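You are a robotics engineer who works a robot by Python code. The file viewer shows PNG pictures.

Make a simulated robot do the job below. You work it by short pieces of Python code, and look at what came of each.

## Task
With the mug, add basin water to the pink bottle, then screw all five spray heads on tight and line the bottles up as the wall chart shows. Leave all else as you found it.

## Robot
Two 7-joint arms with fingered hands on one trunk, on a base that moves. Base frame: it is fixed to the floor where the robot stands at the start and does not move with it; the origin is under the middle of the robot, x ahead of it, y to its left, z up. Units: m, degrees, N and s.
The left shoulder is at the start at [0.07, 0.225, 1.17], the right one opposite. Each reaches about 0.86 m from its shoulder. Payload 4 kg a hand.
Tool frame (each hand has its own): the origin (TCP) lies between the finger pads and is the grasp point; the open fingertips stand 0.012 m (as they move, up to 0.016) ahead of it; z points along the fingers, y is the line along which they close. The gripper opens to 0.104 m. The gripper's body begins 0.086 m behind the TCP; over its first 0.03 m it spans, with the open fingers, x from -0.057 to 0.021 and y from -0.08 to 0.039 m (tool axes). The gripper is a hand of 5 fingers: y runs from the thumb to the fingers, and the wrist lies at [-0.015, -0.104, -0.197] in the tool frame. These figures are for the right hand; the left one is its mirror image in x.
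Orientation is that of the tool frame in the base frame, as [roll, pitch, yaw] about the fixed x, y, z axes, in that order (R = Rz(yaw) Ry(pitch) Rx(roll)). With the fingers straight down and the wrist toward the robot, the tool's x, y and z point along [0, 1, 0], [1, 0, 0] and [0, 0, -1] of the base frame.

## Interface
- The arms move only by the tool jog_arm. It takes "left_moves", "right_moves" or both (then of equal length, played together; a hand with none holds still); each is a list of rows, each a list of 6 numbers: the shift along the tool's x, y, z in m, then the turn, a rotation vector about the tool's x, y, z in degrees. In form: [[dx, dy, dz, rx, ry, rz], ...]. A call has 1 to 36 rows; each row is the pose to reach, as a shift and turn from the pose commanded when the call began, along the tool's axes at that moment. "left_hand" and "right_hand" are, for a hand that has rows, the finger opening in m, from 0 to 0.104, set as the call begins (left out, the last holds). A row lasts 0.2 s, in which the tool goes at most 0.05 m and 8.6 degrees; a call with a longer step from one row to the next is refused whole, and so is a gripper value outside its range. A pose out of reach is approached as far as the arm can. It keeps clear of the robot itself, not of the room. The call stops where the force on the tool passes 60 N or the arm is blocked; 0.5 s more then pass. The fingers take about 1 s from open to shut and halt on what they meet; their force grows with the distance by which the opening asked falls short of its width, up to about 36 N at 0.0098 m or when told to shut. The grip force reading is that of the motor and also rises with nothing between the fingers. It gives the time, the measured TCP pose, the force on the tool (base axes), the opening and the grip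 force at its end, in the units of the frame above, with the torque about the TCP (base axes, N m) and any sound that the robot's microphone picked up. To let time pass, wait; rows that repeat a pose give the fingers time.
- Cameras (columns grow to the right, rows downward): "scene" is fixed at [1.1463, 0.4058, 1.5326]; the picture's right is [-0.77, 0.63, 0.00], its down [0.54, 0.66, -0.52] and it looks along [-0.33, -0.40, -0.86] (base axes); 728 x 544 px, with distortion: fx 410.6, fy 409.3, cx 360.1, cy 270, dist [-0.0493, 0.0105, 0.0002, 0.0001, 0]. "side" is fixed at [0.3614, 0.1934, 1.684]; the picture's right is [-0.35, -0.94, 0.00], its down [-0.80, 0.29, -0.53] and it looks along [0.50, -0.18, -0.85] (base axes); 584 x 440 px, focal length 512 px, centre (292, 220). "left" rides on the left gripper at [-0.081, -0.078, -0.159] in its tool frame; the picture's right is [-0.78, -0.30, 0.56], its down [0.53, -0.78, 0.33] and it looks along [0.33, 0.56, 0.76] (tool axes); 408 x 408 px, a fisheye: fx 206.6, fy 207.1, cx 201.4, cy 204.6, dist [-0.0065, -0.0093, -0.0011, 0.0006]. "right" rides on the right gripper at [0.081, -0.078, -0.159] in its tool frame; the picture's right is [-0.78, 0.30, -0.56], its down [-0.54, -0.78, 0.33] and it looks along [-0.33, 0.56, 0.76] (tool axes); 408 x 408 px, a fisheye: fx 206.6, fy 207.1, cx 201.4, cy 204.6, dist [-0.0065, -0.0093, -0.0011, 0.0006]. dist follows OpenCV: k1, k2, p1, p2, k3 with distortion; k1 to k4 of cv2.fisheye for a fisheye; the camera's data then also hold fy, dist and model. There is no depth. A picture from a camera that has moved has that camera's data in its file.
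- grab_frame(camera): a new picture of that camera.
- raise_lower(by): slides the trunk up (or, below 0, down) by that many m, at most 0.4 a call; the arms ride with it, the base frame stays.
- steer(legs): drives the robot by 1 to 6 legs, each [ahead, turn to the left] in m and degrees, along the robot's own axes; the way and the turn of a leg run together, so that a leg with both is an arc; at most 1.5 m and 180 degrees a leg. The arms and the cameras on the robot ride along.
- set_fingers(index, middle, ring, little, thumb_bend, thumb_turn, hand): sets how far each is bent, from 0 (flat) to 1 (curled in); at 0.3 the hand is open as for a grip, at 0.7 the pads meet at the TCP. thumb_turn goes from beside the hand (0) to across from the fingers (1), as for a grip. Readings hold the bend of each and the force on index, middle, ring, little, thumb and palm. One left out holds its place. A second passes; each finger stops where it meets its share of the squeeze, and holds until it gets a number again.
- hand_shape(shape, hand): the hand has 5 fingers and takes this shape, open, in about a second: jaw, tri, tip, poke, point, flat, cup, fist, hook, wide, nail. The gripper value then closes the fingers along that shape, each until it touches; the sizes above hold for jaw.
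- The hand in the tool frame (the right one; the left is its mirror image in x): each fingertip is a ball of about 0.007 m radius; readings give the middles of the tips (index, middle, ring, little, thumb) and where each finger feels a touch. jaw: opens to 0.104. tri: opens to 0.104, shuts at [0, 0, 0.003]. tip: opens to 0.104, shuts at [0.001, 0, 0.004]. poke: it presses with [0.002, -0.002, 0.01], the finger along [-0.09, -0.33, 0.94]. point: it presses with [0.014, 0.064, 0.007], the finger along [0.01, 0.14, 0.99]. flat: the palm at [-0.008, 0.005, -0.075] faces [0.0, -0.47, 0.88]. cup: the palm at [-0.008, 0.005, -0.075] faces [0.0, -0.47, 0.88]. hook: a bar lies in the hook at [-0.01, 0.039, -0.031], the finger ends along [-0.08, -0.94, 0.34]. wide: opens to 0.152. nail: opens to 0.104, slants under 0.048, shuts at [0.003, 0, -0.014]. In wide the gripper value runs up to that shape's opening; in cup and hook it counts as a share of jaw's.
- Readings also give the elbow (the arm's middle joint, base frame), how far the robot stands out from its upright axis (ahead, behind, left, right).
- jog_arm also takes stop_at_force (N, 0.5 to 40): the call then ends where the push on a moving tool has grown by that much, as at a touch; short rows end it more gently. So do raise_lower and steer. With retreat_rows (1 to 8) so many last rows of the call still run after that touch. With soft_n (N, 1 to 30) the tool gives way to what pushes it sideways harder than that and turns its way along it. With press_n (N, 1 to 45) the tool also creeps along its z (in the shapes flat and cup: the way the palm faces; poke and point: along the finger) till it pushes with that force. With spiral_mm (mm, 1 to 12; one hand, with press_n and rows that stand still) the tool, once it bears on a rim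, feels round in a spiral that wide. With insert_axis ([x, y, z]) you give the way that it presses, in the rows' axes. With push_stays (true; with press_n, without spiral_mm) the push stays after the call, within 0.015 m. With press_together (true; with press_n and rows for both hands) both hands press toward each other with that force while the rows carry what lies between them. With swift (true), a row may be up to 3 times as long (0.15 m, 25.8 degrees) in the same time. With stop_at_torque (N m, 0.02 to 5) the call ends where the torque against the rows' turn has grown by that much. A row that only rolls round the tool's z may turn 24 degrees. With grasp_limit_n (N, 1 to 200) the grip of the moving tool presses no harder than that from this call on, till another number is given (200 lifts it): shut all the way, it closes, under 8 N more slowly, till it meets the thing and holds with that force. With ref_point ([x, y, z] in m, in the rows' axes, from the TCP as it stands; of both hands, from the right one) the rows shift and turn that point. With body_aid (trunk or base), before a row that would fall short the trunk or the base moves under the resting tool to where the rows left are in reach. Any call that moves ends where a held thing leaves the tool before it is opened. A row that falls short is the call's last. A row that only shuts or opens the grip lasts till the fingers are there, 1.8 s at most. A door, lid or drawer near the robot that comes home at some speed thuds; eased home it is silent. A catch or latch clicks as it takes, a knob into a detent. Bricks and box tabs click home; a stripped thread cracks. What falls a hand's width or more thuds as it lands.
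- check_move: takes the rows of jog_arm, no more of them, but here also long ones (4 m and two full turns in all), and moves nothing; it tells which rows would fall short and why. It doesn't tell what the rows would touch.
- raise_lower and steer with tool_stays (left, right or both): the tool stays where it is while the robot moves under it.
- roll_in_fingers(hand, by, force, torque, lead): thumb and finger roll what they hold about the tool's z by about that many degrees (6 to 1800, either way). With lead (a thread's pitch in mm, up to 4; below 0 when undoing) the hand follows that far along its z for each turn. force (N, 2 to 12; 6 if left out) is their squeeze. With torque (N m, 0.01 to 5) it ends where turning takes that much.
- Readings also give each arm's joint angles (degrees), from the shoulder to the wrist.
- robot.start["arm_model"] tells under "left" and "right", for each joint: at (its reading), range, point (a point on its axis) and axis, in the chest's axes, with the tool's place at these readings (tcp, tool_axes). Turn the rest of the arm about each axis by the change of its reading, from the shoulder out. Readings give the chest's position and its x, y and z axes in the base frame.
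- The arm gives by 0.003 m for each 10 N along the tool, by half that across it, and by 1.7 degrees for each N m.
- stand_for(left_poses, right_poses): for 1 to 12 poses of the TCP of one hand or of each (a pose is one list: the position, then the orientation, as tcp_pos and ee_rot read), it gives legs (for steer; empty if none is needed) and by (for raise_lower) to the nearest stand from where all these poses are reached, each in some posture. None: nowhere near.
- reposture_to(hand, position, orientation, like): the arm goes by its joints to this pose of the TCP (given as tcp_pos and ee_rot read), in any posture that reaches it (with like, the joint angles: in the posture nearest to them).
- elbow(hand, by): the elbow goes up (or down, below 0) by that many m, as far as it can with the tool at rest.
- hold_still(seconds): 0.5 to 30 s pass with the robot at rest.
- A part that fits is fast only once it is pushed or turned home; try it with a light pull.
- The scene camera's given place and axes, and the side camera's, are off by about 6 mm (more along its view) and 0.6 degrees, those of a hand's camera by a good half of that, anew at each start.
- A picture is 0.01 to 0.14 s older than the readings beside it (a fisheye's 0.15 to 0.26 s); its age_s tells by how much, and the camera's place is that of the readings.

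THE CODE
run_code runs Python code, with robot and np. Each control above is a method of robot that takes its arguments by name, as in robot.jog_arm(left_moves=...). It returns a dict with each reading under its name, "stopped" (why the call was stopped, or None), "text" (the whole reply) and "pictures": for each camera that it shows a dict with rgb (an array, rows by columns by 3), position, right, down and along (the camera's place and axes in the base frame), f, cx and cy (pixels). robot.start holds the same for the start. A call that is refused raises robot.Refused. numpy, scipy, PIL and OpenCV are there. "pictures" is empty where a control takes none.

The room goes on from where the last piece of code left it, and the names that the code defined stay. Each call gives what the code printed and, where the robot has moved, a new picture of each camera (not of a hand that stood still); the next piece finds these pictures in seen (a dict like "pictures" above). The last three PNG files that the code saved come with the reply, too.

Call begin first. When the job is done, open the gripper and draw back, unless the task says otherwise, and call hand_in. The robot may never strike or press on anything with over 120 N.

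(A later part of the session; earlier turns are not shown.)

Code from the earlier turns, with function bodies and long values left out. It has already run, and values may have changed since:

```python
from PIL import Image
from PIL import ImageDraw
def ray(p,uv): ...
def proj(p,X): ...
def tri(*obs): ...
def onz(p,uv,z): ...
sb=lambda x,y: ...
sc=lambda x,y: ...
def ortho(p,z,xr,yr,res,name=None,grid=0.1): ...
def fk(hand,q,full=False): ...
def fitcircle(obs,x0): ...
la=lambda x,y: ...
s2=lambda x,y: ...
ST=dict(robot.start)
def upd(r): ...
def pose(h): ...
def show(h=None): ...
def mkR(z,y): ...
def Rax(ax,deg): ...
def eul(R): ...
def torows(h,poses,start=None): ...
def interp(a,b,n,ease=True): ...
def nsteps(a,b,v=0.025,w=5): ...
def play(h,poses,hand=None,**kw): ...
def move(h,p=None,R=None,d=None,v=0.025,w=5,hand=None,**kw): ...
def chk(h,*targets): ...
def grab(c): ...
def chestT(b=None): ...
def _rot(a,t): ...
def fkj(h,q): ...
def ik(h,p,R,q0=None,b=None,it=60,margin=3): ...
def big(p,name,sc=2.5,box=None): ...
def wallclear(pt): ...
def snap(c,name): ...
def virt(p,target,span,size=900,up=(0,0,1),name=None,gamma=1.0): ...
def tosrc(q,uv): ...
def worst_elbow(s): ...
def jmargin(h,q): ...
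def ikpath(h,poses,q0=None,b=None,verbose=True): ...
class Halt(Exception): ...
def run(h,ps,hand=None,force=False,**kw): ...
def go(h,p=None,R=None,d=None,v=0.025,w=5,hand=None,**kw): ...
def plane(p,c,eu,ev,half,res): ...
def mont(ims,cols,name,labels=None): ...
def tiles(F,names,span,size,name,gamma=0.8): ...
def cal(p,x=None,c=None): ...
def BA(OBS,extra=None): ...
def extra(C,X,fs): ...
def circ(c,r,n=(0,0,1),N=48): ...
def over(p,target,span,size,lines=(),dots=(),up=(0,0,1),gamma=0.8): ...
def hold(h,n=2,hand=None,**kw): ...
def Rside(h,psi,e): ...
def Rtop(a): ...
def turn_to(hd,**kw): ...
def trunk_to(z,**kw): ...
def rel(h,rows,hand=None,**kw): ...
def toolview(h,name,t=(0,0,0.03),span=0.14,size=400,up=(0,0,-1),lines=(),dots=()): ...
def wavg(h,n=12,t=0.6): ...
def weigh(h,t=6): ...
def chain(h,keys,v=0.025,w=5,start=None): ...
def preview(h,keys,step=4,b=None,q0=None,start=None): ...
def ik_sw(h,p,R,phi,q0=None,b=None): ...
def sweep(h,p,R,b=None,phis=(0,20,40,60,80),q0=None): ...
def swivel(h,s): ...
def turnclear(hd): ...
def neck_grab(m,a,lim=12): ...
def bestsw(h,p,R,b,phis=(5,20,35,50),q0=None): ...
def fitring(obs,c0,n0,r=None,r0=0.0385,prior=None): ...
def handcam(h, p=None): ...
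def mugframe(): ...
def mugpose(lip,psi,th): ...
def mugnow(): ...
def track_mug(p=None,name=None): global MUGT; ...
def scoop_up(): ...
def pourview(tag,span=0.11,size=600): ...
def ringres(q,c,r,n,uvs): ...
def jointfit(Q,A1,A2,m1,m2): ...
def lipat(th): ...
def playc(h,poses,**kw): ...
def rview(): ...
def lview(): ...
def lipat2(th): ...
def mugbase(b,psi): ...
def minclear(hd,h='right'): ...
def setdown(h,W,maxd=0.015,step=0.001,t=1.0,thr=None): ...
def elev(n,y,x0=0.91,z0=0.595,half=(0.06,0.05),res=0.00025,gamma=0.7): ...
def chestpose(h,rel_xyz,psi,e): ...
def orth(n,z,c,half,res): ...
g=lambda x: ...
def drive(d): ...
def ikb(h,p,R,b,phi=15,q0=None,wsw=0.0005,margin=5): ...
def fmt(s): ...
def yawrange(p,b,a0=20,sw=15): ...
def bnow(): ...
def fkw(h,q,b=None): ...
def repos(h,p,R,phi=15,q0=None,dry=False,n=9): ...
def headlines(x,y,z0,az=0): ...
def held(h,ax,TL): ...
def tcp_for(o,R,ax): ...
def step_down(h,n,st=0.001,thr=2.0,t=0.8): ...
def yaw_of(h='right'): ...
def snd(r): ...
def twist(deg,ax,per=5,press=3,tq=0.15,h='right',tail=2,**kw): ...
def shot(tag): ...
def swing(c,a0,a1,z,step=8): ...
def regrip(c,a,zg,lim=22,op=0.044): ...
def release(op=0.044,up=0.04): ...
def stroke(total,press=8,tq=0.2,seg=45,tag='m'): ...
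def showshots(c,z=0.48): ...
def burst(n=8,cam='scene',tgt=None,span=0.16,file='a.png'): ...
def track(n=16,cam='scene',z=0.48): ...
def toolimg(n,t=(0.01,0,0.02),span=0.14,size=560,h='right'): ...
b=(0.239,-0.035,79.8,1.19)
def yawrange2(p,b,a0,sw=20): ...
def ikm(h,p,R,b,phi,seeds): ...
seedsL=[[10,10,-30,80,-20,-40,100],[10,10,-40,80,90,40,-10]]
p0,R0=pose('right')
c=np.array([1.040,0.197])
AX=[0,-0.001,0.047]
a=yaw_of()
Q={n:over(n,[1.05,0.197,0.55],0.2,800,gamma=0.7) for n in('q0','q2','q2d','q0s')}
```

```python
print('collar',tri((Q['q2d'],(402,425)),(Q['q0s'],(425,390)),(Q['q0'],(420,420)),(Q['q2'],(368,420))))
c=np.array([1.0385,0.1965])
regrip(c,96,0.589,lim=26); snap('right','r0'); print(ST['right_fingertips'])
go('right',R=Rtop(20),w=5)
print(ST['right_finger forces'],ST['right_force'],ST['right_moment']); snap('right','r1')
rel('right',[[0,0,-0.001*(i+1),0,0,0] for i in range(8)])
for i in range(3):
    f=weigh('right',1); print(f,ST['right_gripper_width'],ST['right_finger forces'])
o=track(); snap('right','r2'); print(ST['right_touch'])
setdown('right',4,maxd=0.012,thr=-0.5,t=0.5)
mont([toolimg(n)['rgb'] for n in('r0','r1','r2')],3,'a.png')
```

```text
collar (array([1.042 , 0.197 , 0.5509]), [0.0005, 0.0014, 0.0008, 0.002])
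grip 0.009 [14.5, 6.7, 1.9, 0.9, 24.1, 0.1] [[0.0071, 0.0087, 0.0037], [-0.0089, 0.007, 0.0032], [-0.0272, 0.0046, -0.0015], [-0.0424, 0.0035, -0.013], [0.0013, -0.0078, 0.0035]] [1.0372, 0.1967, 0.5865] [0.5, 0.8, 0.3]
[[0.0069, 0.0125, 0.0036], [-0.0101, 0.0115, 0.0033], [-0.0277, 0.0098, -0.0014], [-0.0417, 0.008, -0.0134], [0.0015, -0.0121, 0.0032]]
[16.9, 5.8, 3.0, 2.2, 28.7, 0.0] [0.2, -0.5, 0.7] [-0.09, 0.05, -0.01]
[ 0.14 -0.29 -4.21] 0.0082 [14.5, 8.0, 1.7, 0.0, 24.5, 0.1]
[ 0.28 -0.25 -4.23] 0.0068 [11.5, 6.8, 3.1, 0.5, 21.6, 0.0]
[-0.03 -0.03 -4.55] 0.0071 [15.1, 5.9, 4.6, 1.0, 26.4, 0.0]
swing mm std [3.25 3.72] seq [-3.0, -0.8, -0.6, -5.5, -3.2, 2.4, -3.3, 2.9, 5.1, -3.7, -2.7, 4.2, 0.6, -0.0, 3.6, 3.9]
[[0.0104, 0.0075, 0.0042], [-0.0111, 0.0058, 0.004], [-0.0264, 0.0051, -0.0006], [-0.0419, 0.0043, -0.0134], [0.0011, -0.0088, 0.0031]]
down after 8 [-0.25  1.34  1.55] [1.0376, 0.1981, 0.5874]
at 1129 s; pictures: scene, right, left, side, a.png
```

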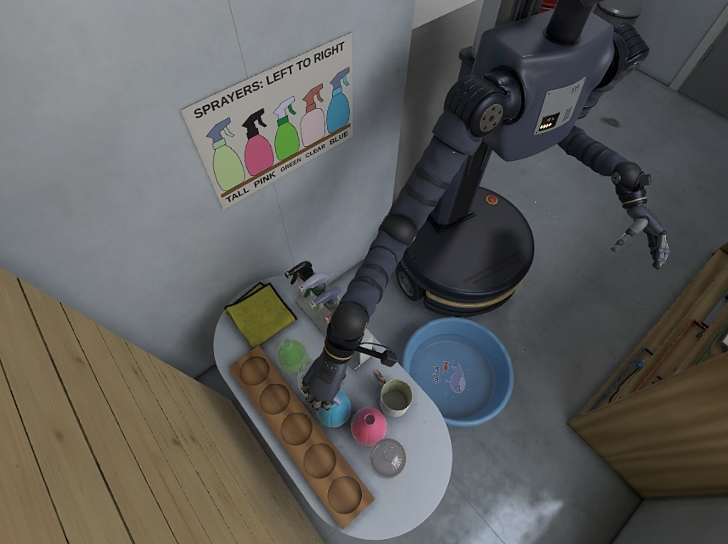

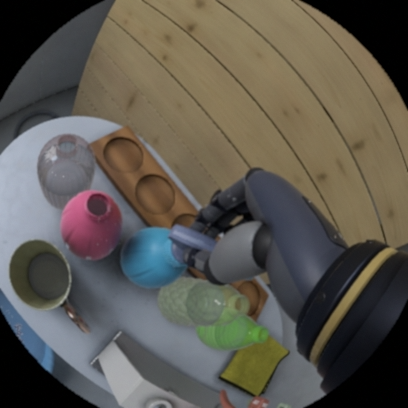

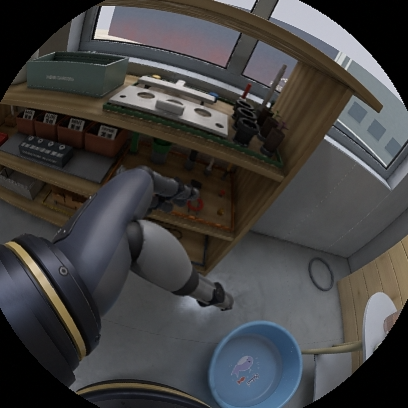

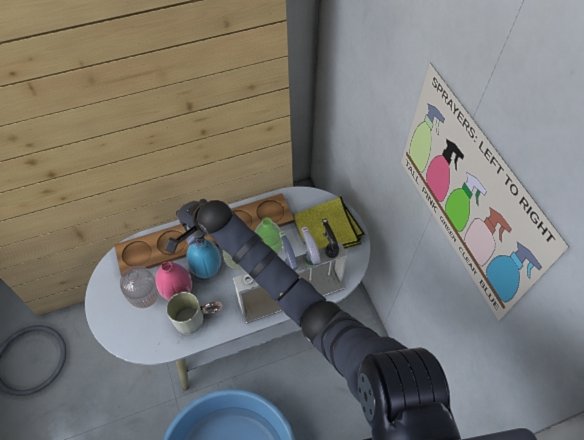

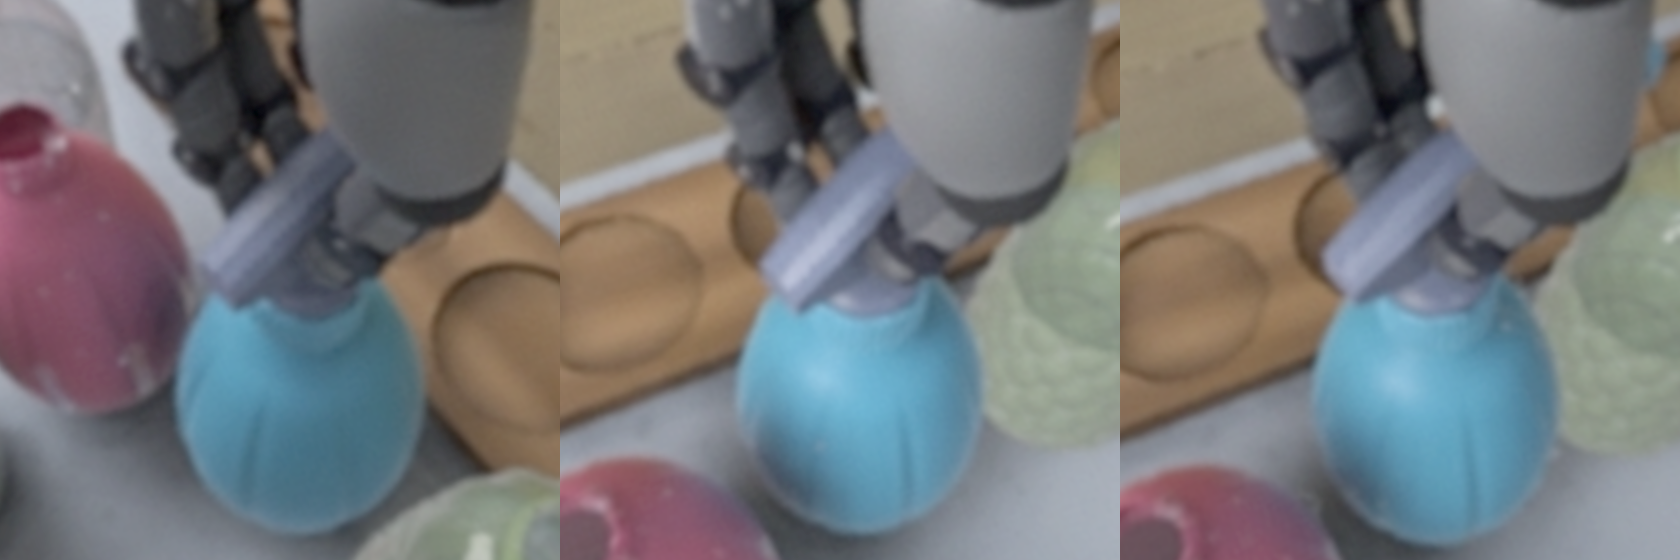

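```python
snap('scene','s1'); snap('side','s1d'); snap('right','s1r')
mont([over(n,[1.03,0.13,0.48],0.36,560)['img'] for n in('q0s','q2d','q0','s1','s1d','s1r')],3,'a.png')
```

```text
at 1133 s; pictures: a.png
```

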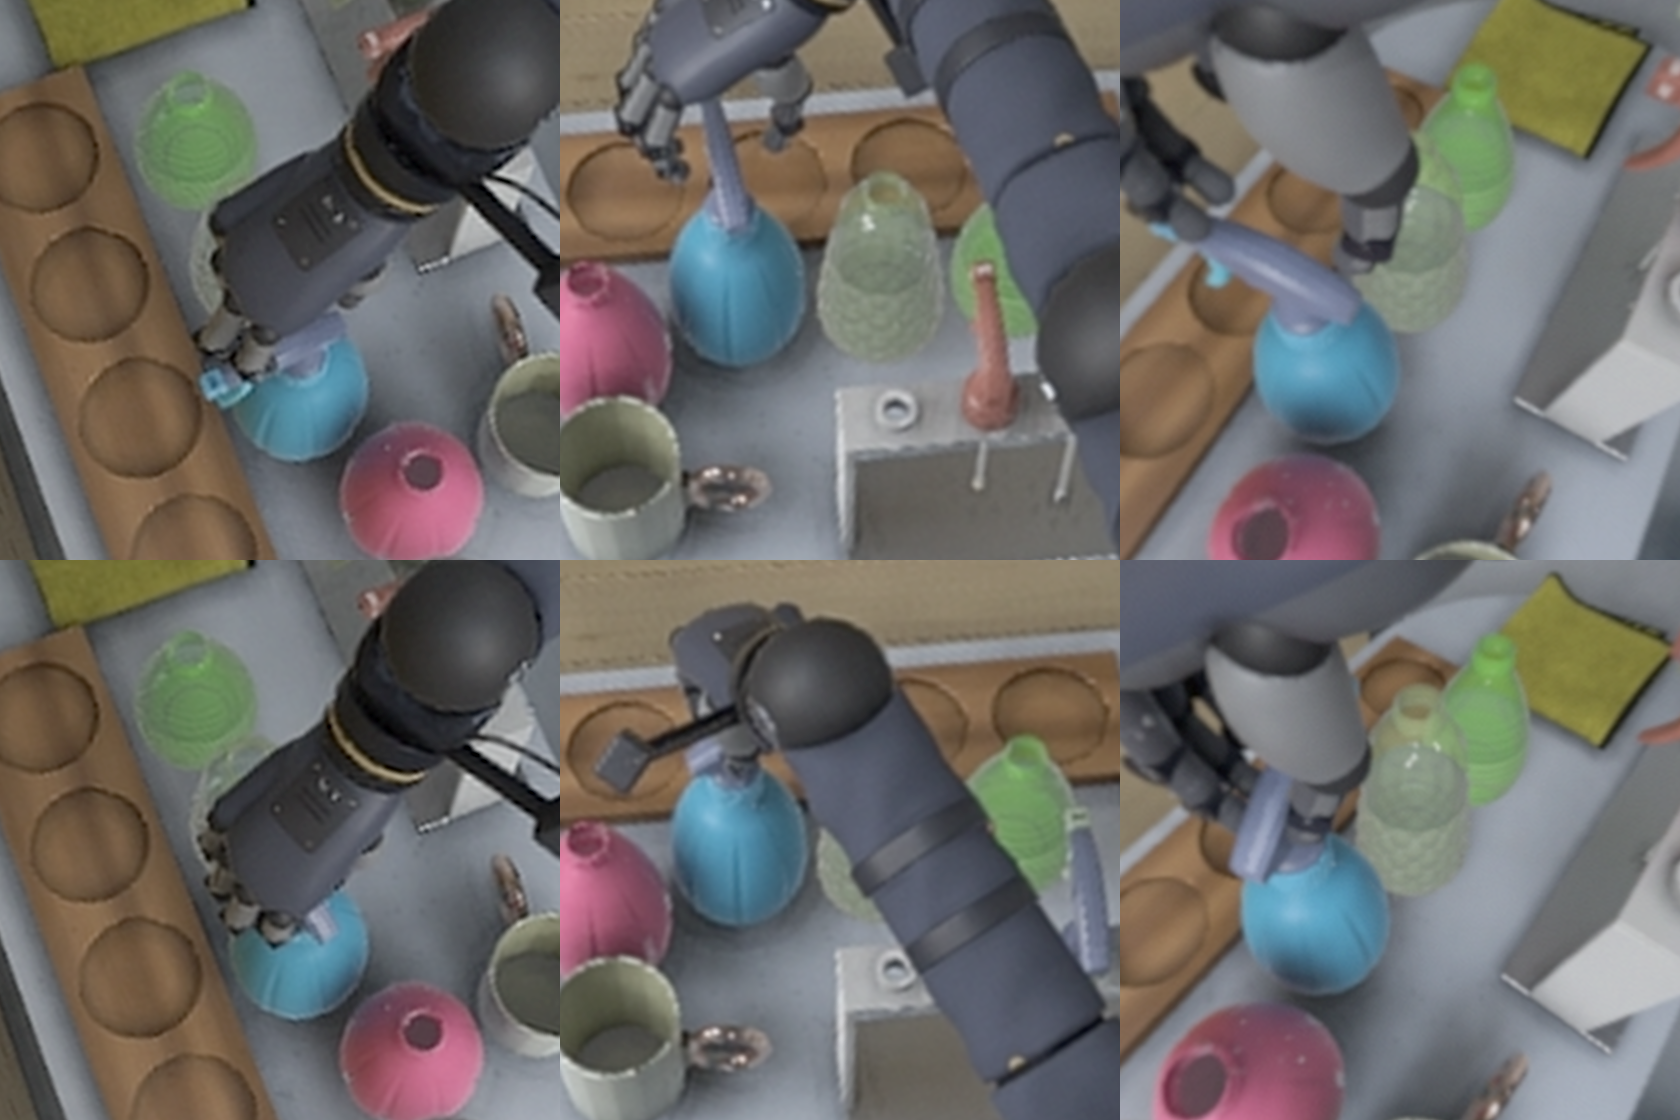

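```python
H=np.array([0.42,0.40]); ZH=0.78; TZ=1.19
RL=Rside('left',20,30)
dz=ST['chest position'][2]-TZ
PL=np.array([H[0],H[1],ZH-0.125])+RL[:,2]*0.007   # left TCP on the belly
PW=PL-RL[:,2]*0.10
s=repos('left',PW+[0,0,dz],RL,25,q0=[10,12,-70,85,122,42,-15],dry=True)
b=(0.239,-0.035,79.8,TZ)
preview('left',[(PL,RL)],b=b,q0=s['q'],start=(PW,RL),step=2)
p0,R0=pose('right'); st=(p0+[0,0,0.2],R0)
q=ik('right',st[0],R0,None,b)['q']; print(q)
keys=[([0.80,0.37,0.785],Rtop(55)),([0.58,0.44,0.78],Rtop(110)),([H[0],H[1],ZH],Rtop(170))]
sol=preview('right',keys,b=b,q0=q,start=st,step=4)
```

```text
err 0.0000 q [3, 21, -63, 94, 123, 42, -26] sw 24 el [-0.07, 0.12, 0.65] wall 0.52 min z 0.471 elbow wall 0.40
[0.191 0.439 0.623] [ 0.74  0.34 -0.57] [-0.042 -0.001  0.646] [0.08  0.274 0.725]
[0.268 0.418 0.641] [ 0.88  0.19 -0.44] [-0.045  0.014  0.643] [0.107 0.277 0.708]
[0.322 0.396 0.661] [ 0.95  0.09 -0.29] [-0.047  0.03   0.641] [0.134 0.277 0.69 ]
[0.355 0.379 0.676] [ 0.99  0.04 -0.16] [-0.051  0.045  0.64 ] [0.159 0.272 0.671]
[0.373 0.373 0.676] [ 1.    0.05 -0.06] [-0.054  0.06   0.64 ] [0.18  0.264 0.651]
[0.382 0.376 0.656] [ 0.99  0.12 -0.03] [-0.057  0.074  0.641] [0.196 0.254 0.63 ]
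[0.381 0.382 0.614] [ 0.97  0.21 -0.1 ] [-0.061  0.089  0.642] [0.208 0.241 0.607]
[0.37  0.383 0.55 ] [ 0.92  0.28 -0.26] [-0.065  0.103  0.644] [0.213 0.227 0.582]
[0.344 0.372 0.471] [ 0.81  0.3  -0.5 ] [-0.069  0.117  0.647] [0.212 0.213 0.557]
[0.36  0.378 0.692] err 0.0000 [  4.  18. -63.  90. 122.  41. -24.] el [-0.05   0.121  0.873] wr [0.229 0.219 0.777] worst 0.308 jm 41
[0.41  0.396 0.661] err 0.0000 [  8.   8. -64.  75. 116.  38. -18.] el [0.01  0.135 0.866] wr [0.278 0.237 0.747] worst 0.332 jm 31
[0.426 0.402 0.652] err 0.0000 [ 10.   5. -64.  69. 114.  37. -15.] el [0.031 0.14  0.866] wr [0.294 0.243 0.737] worst 0.342 jm 28
[  7.7693  33.3952  48.7418  73.5896   9.7804 -67.4065   8.9176]
[1.026 0.207 0.787] err 0.0000 [  7.  32.  48.  76.  10. -68.   8.] el [0.667 0.008 0.923] wr [0.933 0.154 0.984] worst 0.226 jm 46
[0.944 0.266 0.786] err 0.0000 [  5.  25.  41.  88.  12. -72.   6.] el [0.631 0.009 0.9  ] wr [0.865 0.195 0.984] worst 0.230 jm 42
[0.847 0.336 0.785] err 0.0000 [  6.  20.  31.  97.  12. -75.   3.] el [0.6   0.021 0.886] wr [0.788 0.248 0.983] worst 0.262 jm 40
[0.788 0.374 0.785] err 0.0002 [  7.  17.  24.  99.  14. -75.   0.] el [0.586 0.03  0.882] wr [0.745 0.277 0.982] worst 0.287 jm 39
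[0.703 0.401 0.783] err 0.0000 [  6.  17.  16. 103.  23. -76. -11.] el [0.582 0.026 0.88 ] wr [0.698 0.295 0.98 ] worst 0.306 jm 38
[0.609 0.431 0.781] err 0.0000 [  9.  17.   5. 102.  32. -78. -23.] el [0.581 0.045 0.882] wr [0.647 0.332 0.978] worst 0.341 jm 37
[0.563 0.436 0.78 ] err 0.0002 [ 11.  17.  -0. 101.  37. -79. -31.] el [0.582 0.055 0.884] wr [0.623 0.349 0.977] worst 0.342 jm 35
[0.508 0.422 0.78 ] err 0.0000 [ 13.  18.  -7. 100.  47. -84. -44.] el [0.586 0.064 0.888] wr [0.595 0.362 0.977] worst 0.344 jm 31
[0.449 0.407 0.78 ] err 0.0000 [ 17.  17. -15.  98.  54. -90. -56.] el [0.583 0.087 0.892] wr [0.552 0.384 0.977] worst 0.347 jm 25
[0.42 0.4  0.78] err 0.0001 [ 19.  16. -19.  96.  56. -93. -62.] el [0.577 0.101 0.895] wr [0.526 0.397 0.977] worst 0.348 jm 22
at 1133 s; pictures: none, as the robot has not moved
```

```python
repos('left',PW+[0,0,dz],RL,25,q0=[10,12,-70,85,122,42,-15])
upd(robot.hand_shape(shape='wide',hand='left')); hold('left',3,0.125); show('left'); print(ST['left_fingertips'])
trunk_to(TZ); print(weigh('right',1)); snap('right','t0')
def carry_in(a_end=170):
    keys=[([0.80,0.37,0.79],Rtop(55)),([0.58,0.44,0.78],Rtop(110)),([H[0],H[1],ZH],Rtop(a_end))]
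    a=pose('right'); ks=[a]+[(np.array(p,float),R) for p,R in keys]; ps=[]
    for k in range(3): ps+=interp(ks[k],ks[k+1],12,ease=False)
    # ease the start and the end by resampling
    allp=[a]+ps; n=54; out=[]
    for i in range(1,n+1):
        u=i/n; u=0.5*u+0.5*(1-np.cos(np.pi*u))/2; f=u*36; j=min(int(f),35); out.append(interp(allp[j],allp[j+1],1000,ease=False)[max(0,int(round((f-j)*1000))-1)])
    return run('right',out)
carry_in(); show('right'); print(weigh('right',1))
snap('left','t1l'); snap('right','t1'); snap('scene','t1s'); snap('side','t1d')
mont([over(n,[H[0],H[1],ZH-0.09],0.32,560)['img'] for n in('t1l','t1s','t1')],3,'a.png')
```

```text
err 0.0000 q [3, 21, -63, 94, 123, 42, -26] sw 24 el [-0.07, 0.12, 0.65] wall 0.52 min z 0.471 elbow wall 0.40
left pos [0.3449, 0.3727, 0.4721] rot [179.9, 60.1, -160.0] F [0.1, -0.7, 0.5] M [0.0, 0.03, 0.02] w 0.1239 gf 0.0 
   q [1.7, 20.9, -61.5, 95.1, 123.3, 41.0, -27.3] elbow [-0.0671, 0.1086, 0.6405] ff [0.0, 0.0, 0.1, 0.1, 0.0, 0.0]
t 1143.0 base [0.239, -0.033, 79.8] chest [0.2373, -0.035, 0.9567] out [0.491, 0.27, 0.401, 0.804] stopped None
[[-0.0052, 0.0683, -0.0034], [0.0102, 0.0689, -0.0012], [0.0278, 0.0699, -0.0059], [0.042, 0.0636, -0.0233], [0.0, -0.0705, -0.0036]]
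[-0.28 -0.16 -4.42]
right pos [0.4198, 0.4011, 0.7781] rot [-179.7, 0.0, -99.9] F [0.7, -0.8, -4.2] M [-0.06, -0.03, -0.02] w 0.0077 gf 26.3 
   q [19.5, 15.7, -19.6, 95.8, 55.7, -93.0, -62.2] elbow [0.5763, 0.1026, 0.8953] ff [15.3, 4.3, 1.4, 0.1, 21.2, 0.0]
t 1160.6 base [0.239, -0.033, 79.8] chest [0.238, -0.0333, 1.1902] out [0.527, 0.27, 0.402, 0.377] stopped None
[ 0.19 -0.03 -4.15]
at 1162 s; pictures: scene, right, left, side, a.png
```

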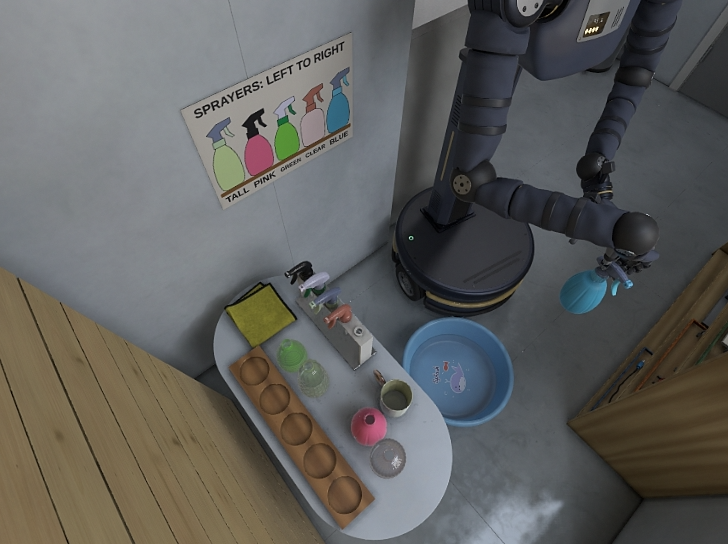

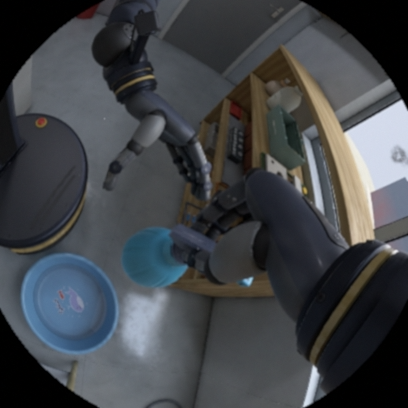

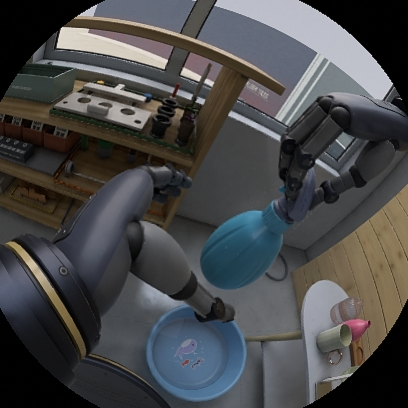

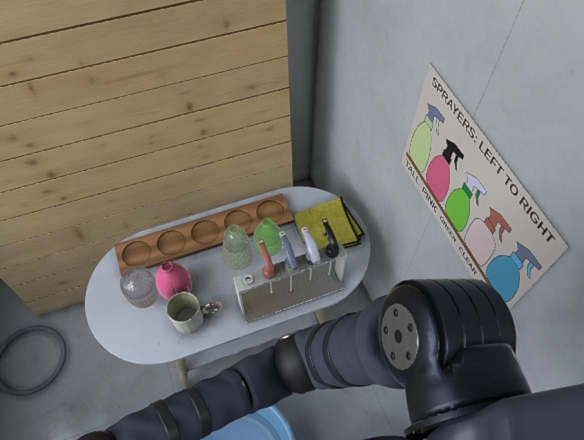

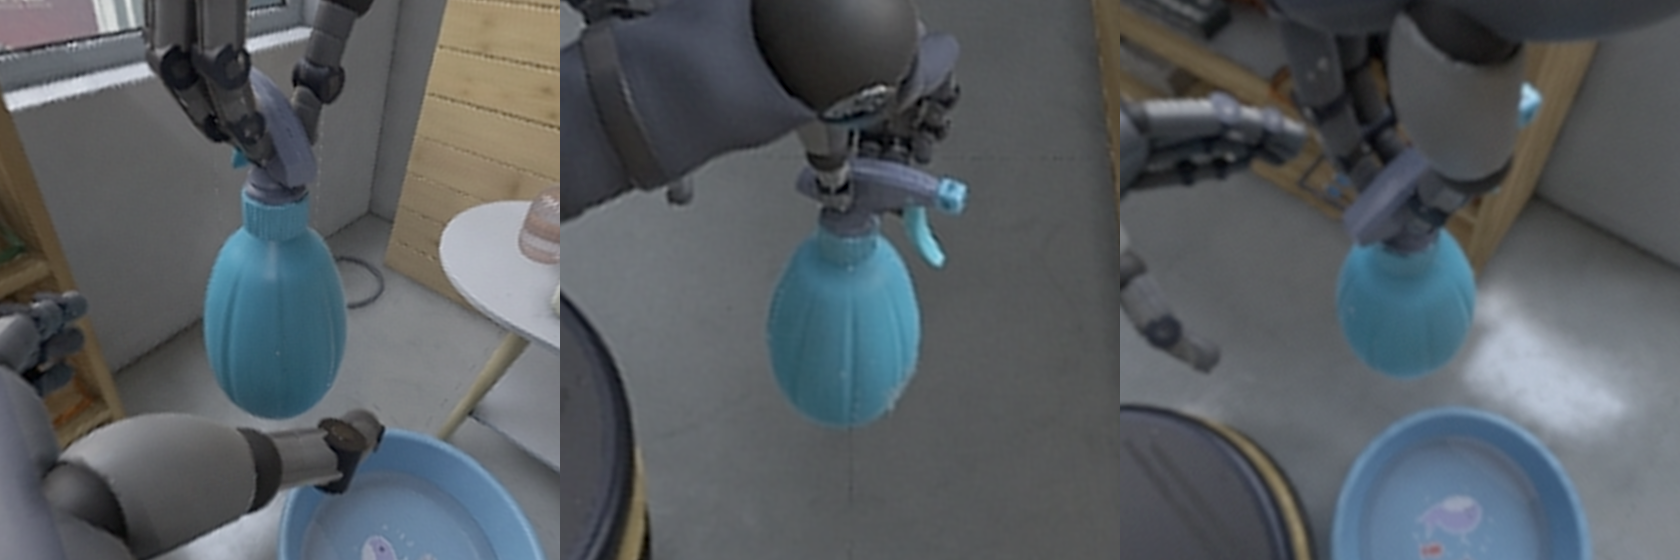

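```python
pr,Rr=pose('right'); cB=pr+Rr@np.array([-0.002,0,0.123]); print(cB)
PL=cB+RL[:,2]*0.008+[0,0,0.004]
r=go('left',PL-RL[:,2]*0.04,RL,v=0.012)
r=go('left',PL,RL,v=0.005,stop_at_force=4); show('left')
snap('left','t2l'); snap('scene','t2s'); snap('right','t2')
hold('left',6,0.0,grasp_limit_n=4); print(ST['left_gripper_width'],ST['left_finger forces'],ST['left_touch'])
hold('left',4,0.0,grasp_limit_n=18); print(ST['left_gripper_width'],ST['left_finger forces'],ST['left_touch'])
r=upd(robot.hold_still(seconds=1.5)); print(r['left_mean force'],r['right_mean force'],r['left_moment'],r['right_moment'])
snap('left','t3l'); snap('scene','t3s'); snap('right','t3')
mont([over(n,[H[0],H[1],ZH-0.09],0.28,520)['img'] for n in('t2l','t2s','t2','t3l','t3s','t3')],3,'a.png')
```

```text
[0.4209 0.4029 0.6552]
off by 0.0050 m 0.2 deg
left pos [0.4233, 0.4059, 0.6524] rot [-179.7, 60.0, -159.7] F [-0.3, -1.0, 0.8] M [-0.06, 0.02, 0.01] w 0.1234 gf 0.1 
   q [9.4, 4.8, -62.5, 69.0, 113.4, 36.5, -15.9] elbow [0.0298, 0.1385, 0.8682] ff [0.0, 0.1, 0.0, 0.0, 0.1, 0.1]
t 1169.6 base [0.239, -0.033, 79.8] chest [0.2382, -0.0335, 1.1902] out [0.538, 0.27, 0.313, 0.377] stopped None
0.0892 [0.8, 1.5, 0.4, 0.0, 3.0, 0.0] [[-0.0064, 0.0427, 0.0003], [0.0106, 0.0431, 0.0047], [0.0267, 0.0392, 0.0008], None, [-0.001, -0.0442, -0.0039]]
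0.0867 [8.5, 5.3, 2.6, 0.0, 17.1, 0.0] [[-0.0056, 0.0444, 0.0005], [0.0099, 0.0432, 0.0035], [0.027, 0.0399, -0.001], None, [0.0005, -0.0439, -0.004]]
[0.1, -0.96, 0.17] [-0.39, 0.74, -4.65] [0.06, 0.02, -0.02] [0.01, -0.01, -0.01]
at 1175 s; pictures: scene, left, side, a.png
```

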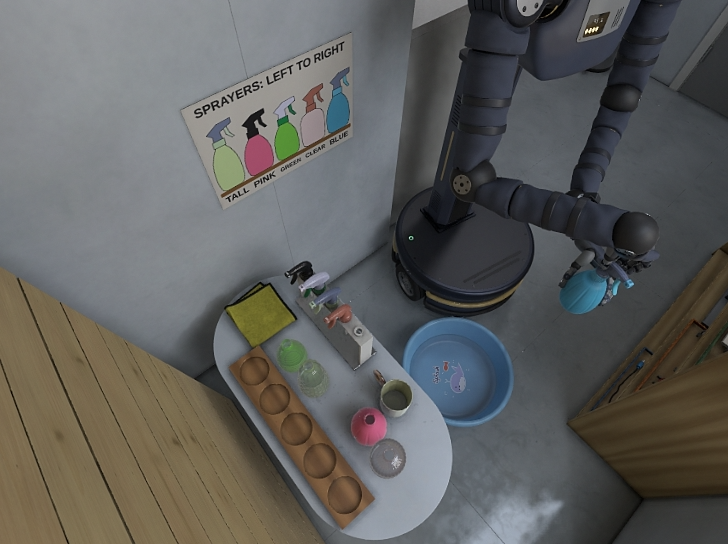

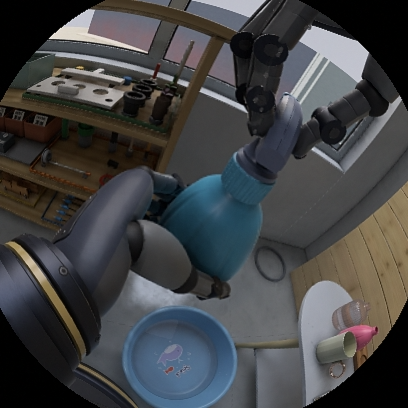

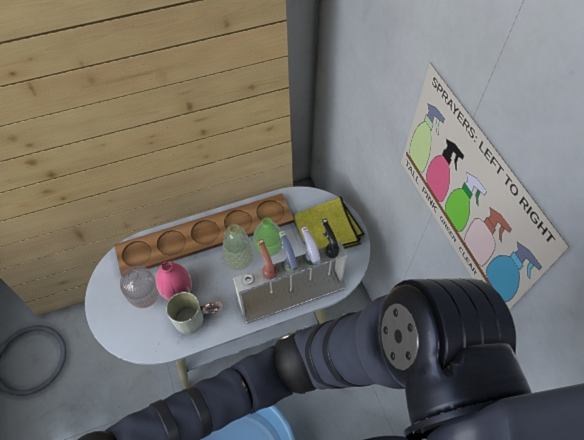

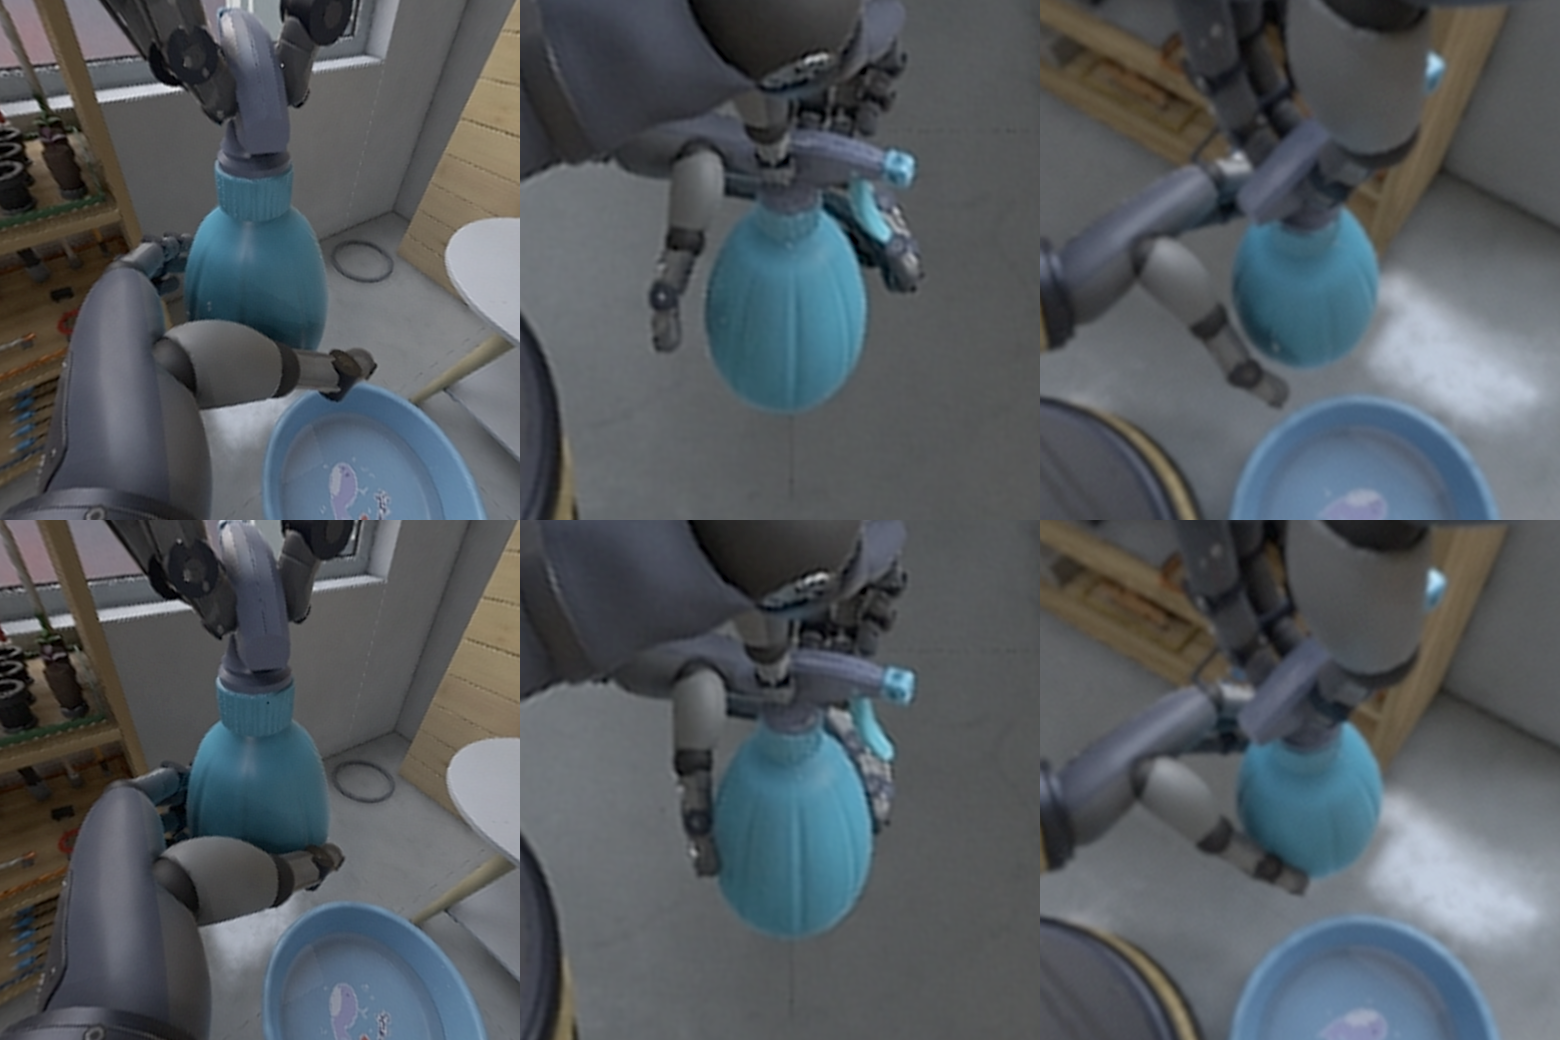

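```python
hold('left',3,0.0,grasp_limit_n=25); hold('right',3,0.0,grasp_limit_n=30)
AX=[-0.002,0,0.047]
TL=[]
def tight_steps(n,deg=5,tmax=0.4,tag='u'):
    for i in range(n):
        r=rel('right',[[0,0,0,0,0,deg*k] for k in (0.33,0.67,1)],ref_point=[float(x) for x in AX])
        nm='%s%d'%(tag,len(TL)); snap('left',nm)
        pl=pose('left')[0]; pr,Rr=pose('right'); ax=pr+Rr@np.array(AX)
        ML=np.array(r['left_moment'])+np.cross(pl-ax,r['left_force']); MR=np.array(r['right_moment'])
        TL.append((yaw_of(),MR[2],ML[2],nm))
        print('yaw %.1f'%yaw_of(),'Mz R %.2f L %.2f'%(MR[2],ML[2]),'FR',r['right_force'],'wR',r['right_gripper_width'],r['right_finger forces'][:5],'wL',r['left_gripper_width'],r['left_finger forces'][:5],snd(r))
        if r['stopped'] or (MR[2]-ML[2])/2>tmax: break
snap('left','u_')
tight_steps(14)
sel=['u_']+[t[3] for t in TL][1::2]
mont([over(n,[H[0],H[1],ZH-0.045],0.14,400,gamma=0.7)['img'] for n in sel],4,'a.png',labels=sel)
```

```text
yaw 165.1 Mz R 0.13 L -0.13 FR [-0.2, 1.2, -4.2] wR 0.0067 [14.1, 8.3, 2.6, 0.2, 25.2] wL 0.0863 [12.4, 7.1, 3.9, 0.0, 24.5] {}
yaw 160.3 Mz R 0.16 L -0.14 FR [0.2, 1.8, -3.9] wR 0.0059 [12.4, 8.1, 3.2, 1.5, 24.7] wL 0.0864 [12.0, 7.4, 4.3, 0.0, 25.6] {}
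yaw 155.2 Mz R 0.01 L 0.02 FR [0.6, 3.7, -4.2] wR 0.0047 [19.5, 6.3, 3.0, 1.9, 30.0] wL 0.0864 [11.3, 7.2, 4.4, 0.0, 26.5] {}
yaw 150.8 Mz R 0.28 L -0.33 FR [1.4, 0.8, -4.1] wR 0.0056 [14.6, 7.0, 4.0, 3.2, 29.1] wL 0.0864 [12.5, 7.2, 4.6, 0.1, 25.2] {}
yaw 145.7 Mz R 0.40 L -0.37 FR [0.7, 1.3, -5.6] wR 0.0053 [13.7, 7.3, 4.6, 4.4, 30.1] wL 0.0864 [12.4, 7.2, 4.5, 0.1, 25.4] {}
yaw 140.9 Mz R 0.46 L -0.45 FR [1.9, 1.7, -5.3] wR 0.0053 [13.4, 7.7, 5.1, 5.5, 31.7] wL 0.0864 [12.6, 7.1, 4.8, 0.0, 25.4] {}
at 1186 s; pictures: scene, right, side, a.png
```

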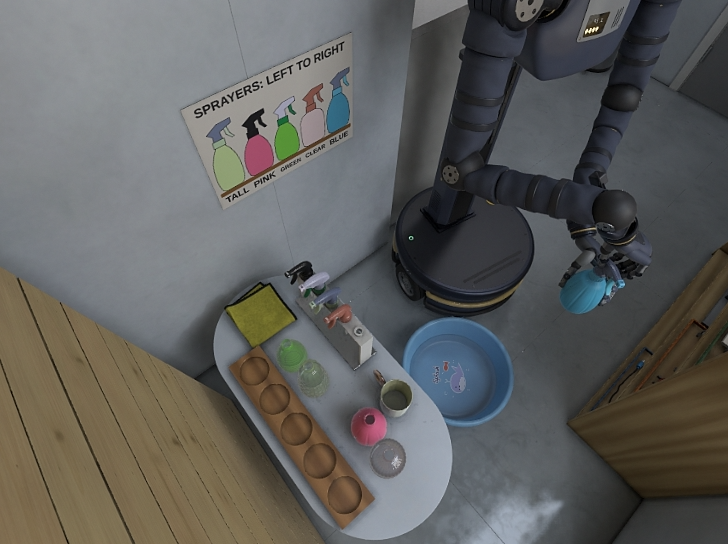

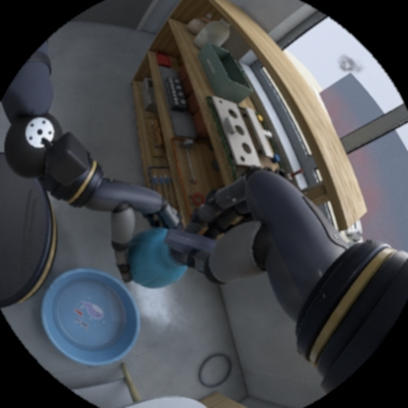

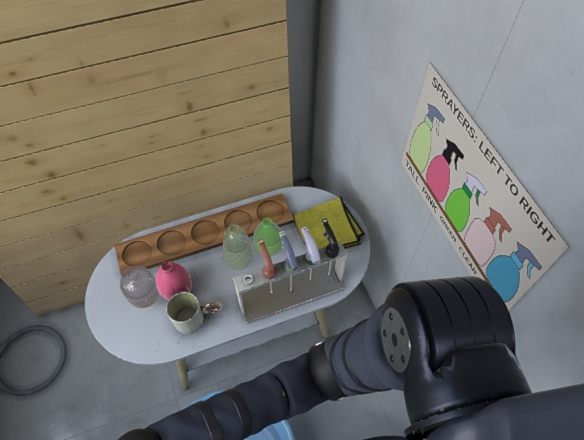

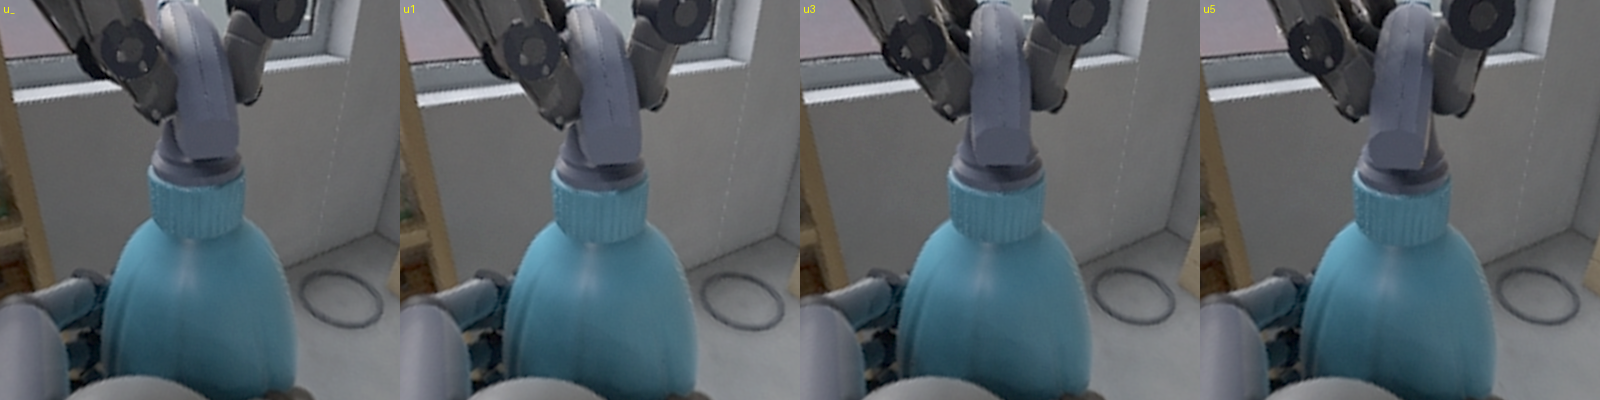

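```python
hold('right',3,0.0,grasp_limit_n=36)
n0=len(TL); tight_steps(8,deg=4,tmax=0.64)
sel=[t[3] for t in TL][n0-2:]
def gridimg(n,zc,span=0.11,size=440):
    im=Image.fromarray(over(n,[H[0],H[1],zc],span,size,gamma=0.65)['img']); d=ImageDraw.Draw(im)
    for x in range(0,size,20): d.line([(x,0),(x,6)],fill=(255,0,0)); d.line([(x,size-6),(x,size)],fill=(255,0,0))
    d.line([(size//2,0),(size//2,size)],fill=(255,255,0)); return np.array(im)
mont([gridimg(n,ZH-0.035,0.15) for n in sel],4,'a.png',labels=['%s %.0f %.2f'%(t[3],t[0],(t[1]-t[2])/2) for t in TL[n0-2:]])
```

```text
yaw 136.8 Mz R 0.62 L -0.57 FR [1.2, -0.2, -6.8] wR 0.0048 [15.9, 8.5, 4.6, 6.8, 36.0] wL 0.0863 [13.1, 7.3, 4.9, 0.1, 24.1] {}
yaw 133.0 Mz R 0.71 L -0.65 FR [0.4, 0.2, -6.9] wR 0.0048 [14.5, 8.5, 5.2, 7.9, 36.6] wL 0.0863 [13.4, 8.3, 3.5, 0.0, 24.1] {}
at 1193 s; pictures: scene, right, side, a.png
```

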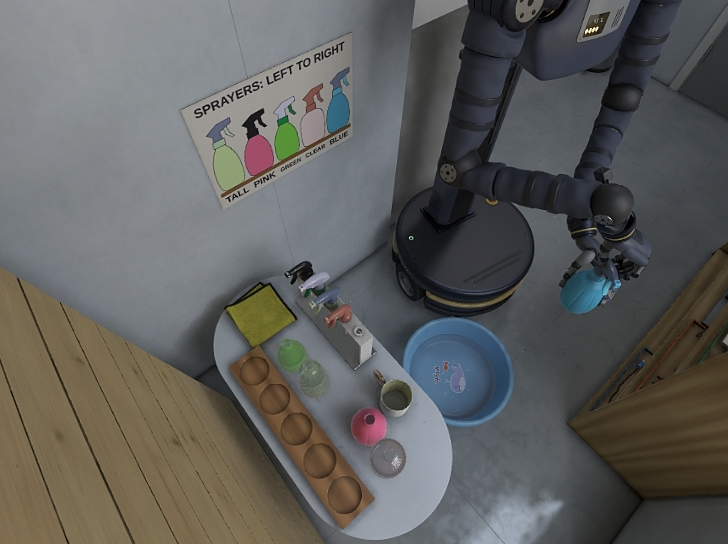

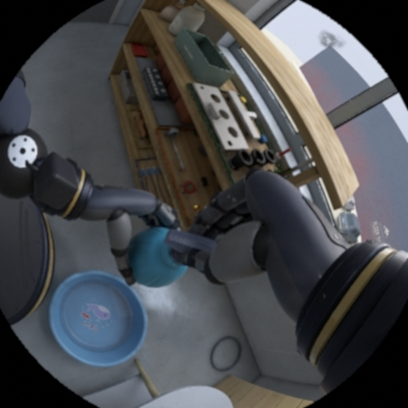

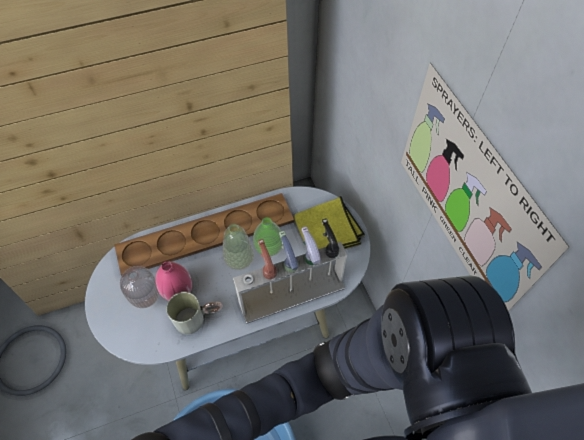

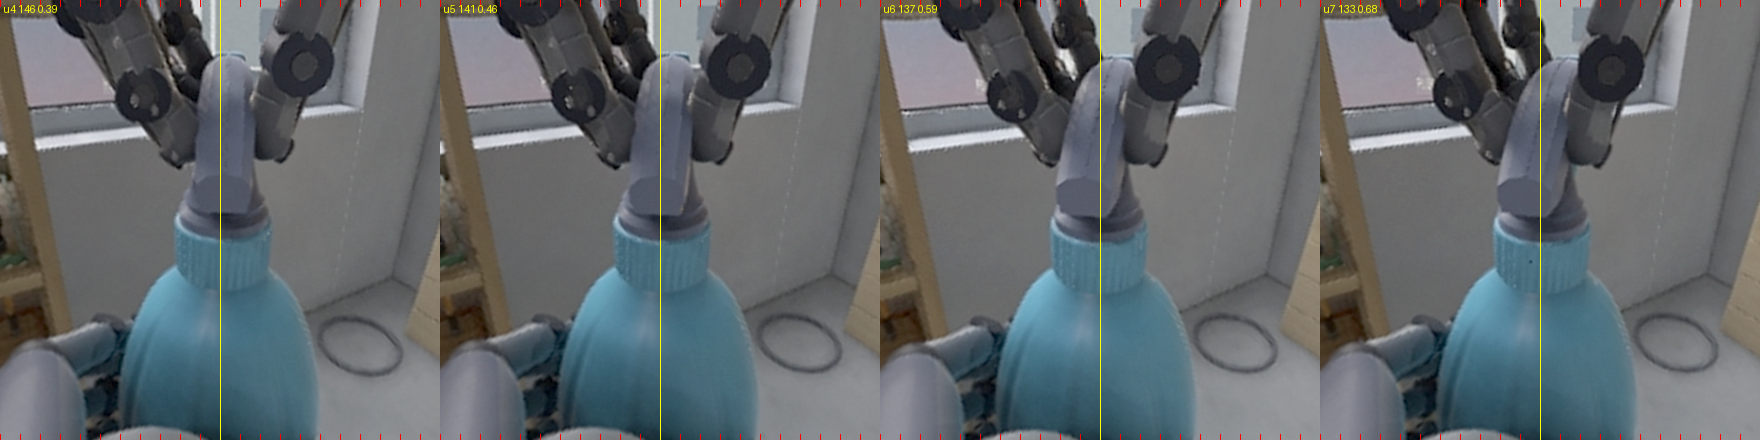

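```python
def unload(tag='u',tmin=0.08):
    for i in range(14):
        t=(TL[-1][1]-TL[-1][2])/2
        if t<tmin: break
        tight_steps(1,deg=-float(np.clip(t*14,1.5,5)),tmax=9,tag=tag)
n0=len(TL); unload()
sel=['u_','u2','u7',TL[-1][3]]
mont([gridimg(n,ZH-0.05,0.16,800) for n in sel],2,'a.png',labels=sel)
```

```text
yaw 137.8 Mz R 0.40 L -0.46 FR [0.7, 0.8, -5.6] wR 0.0044 [16.3, 8.0, 3.8, 5.0, 33.6] wL 0.0863 [13.5, 8.2, 3.1, 0.0, 24.0] {}
yaw 142.5 Mz R 0.41 L -0.41 FR [-0.5, 0.2, -5.4] wR 0.0049 [16.0, 8.9, 2.9, 4.3, 32.0] wL 0.0863 [13.5, 8.1, 2.9, 0.0, 23.9] {}
yaw 147.2 Mz R 0.13 L -0.10 FR [0.2, 2.1, -3.7] wR 0.005 [20.1, 7.9, 2.4, 1.9, 31.2] wL 0.0863 [12.8, 8.1, 2.6, 0.0, 25.0] {}
yaw 148.8 Mz R 0.15 L -0.14 FR [0.5, 2.6, -5.5] wR 0.0051 [19.2, 9.3, 2.4, 1.3, 30.7] wL 0.0863 [12.8, 8.0, 2.6, 0.1, 25.1] {}
yaw 150.6 Mz R -0.03 L 0.02 FR [-1.7, 2.4, -5.8] wR 0.005 [21.6, 8.4, 2.3, 0.2, 30.7] wL 0.0862 [12.6, 8.1, 2.5, 0.0, 25.7] {}
at 1201 s; pictures: scene, right, side, a.png
```

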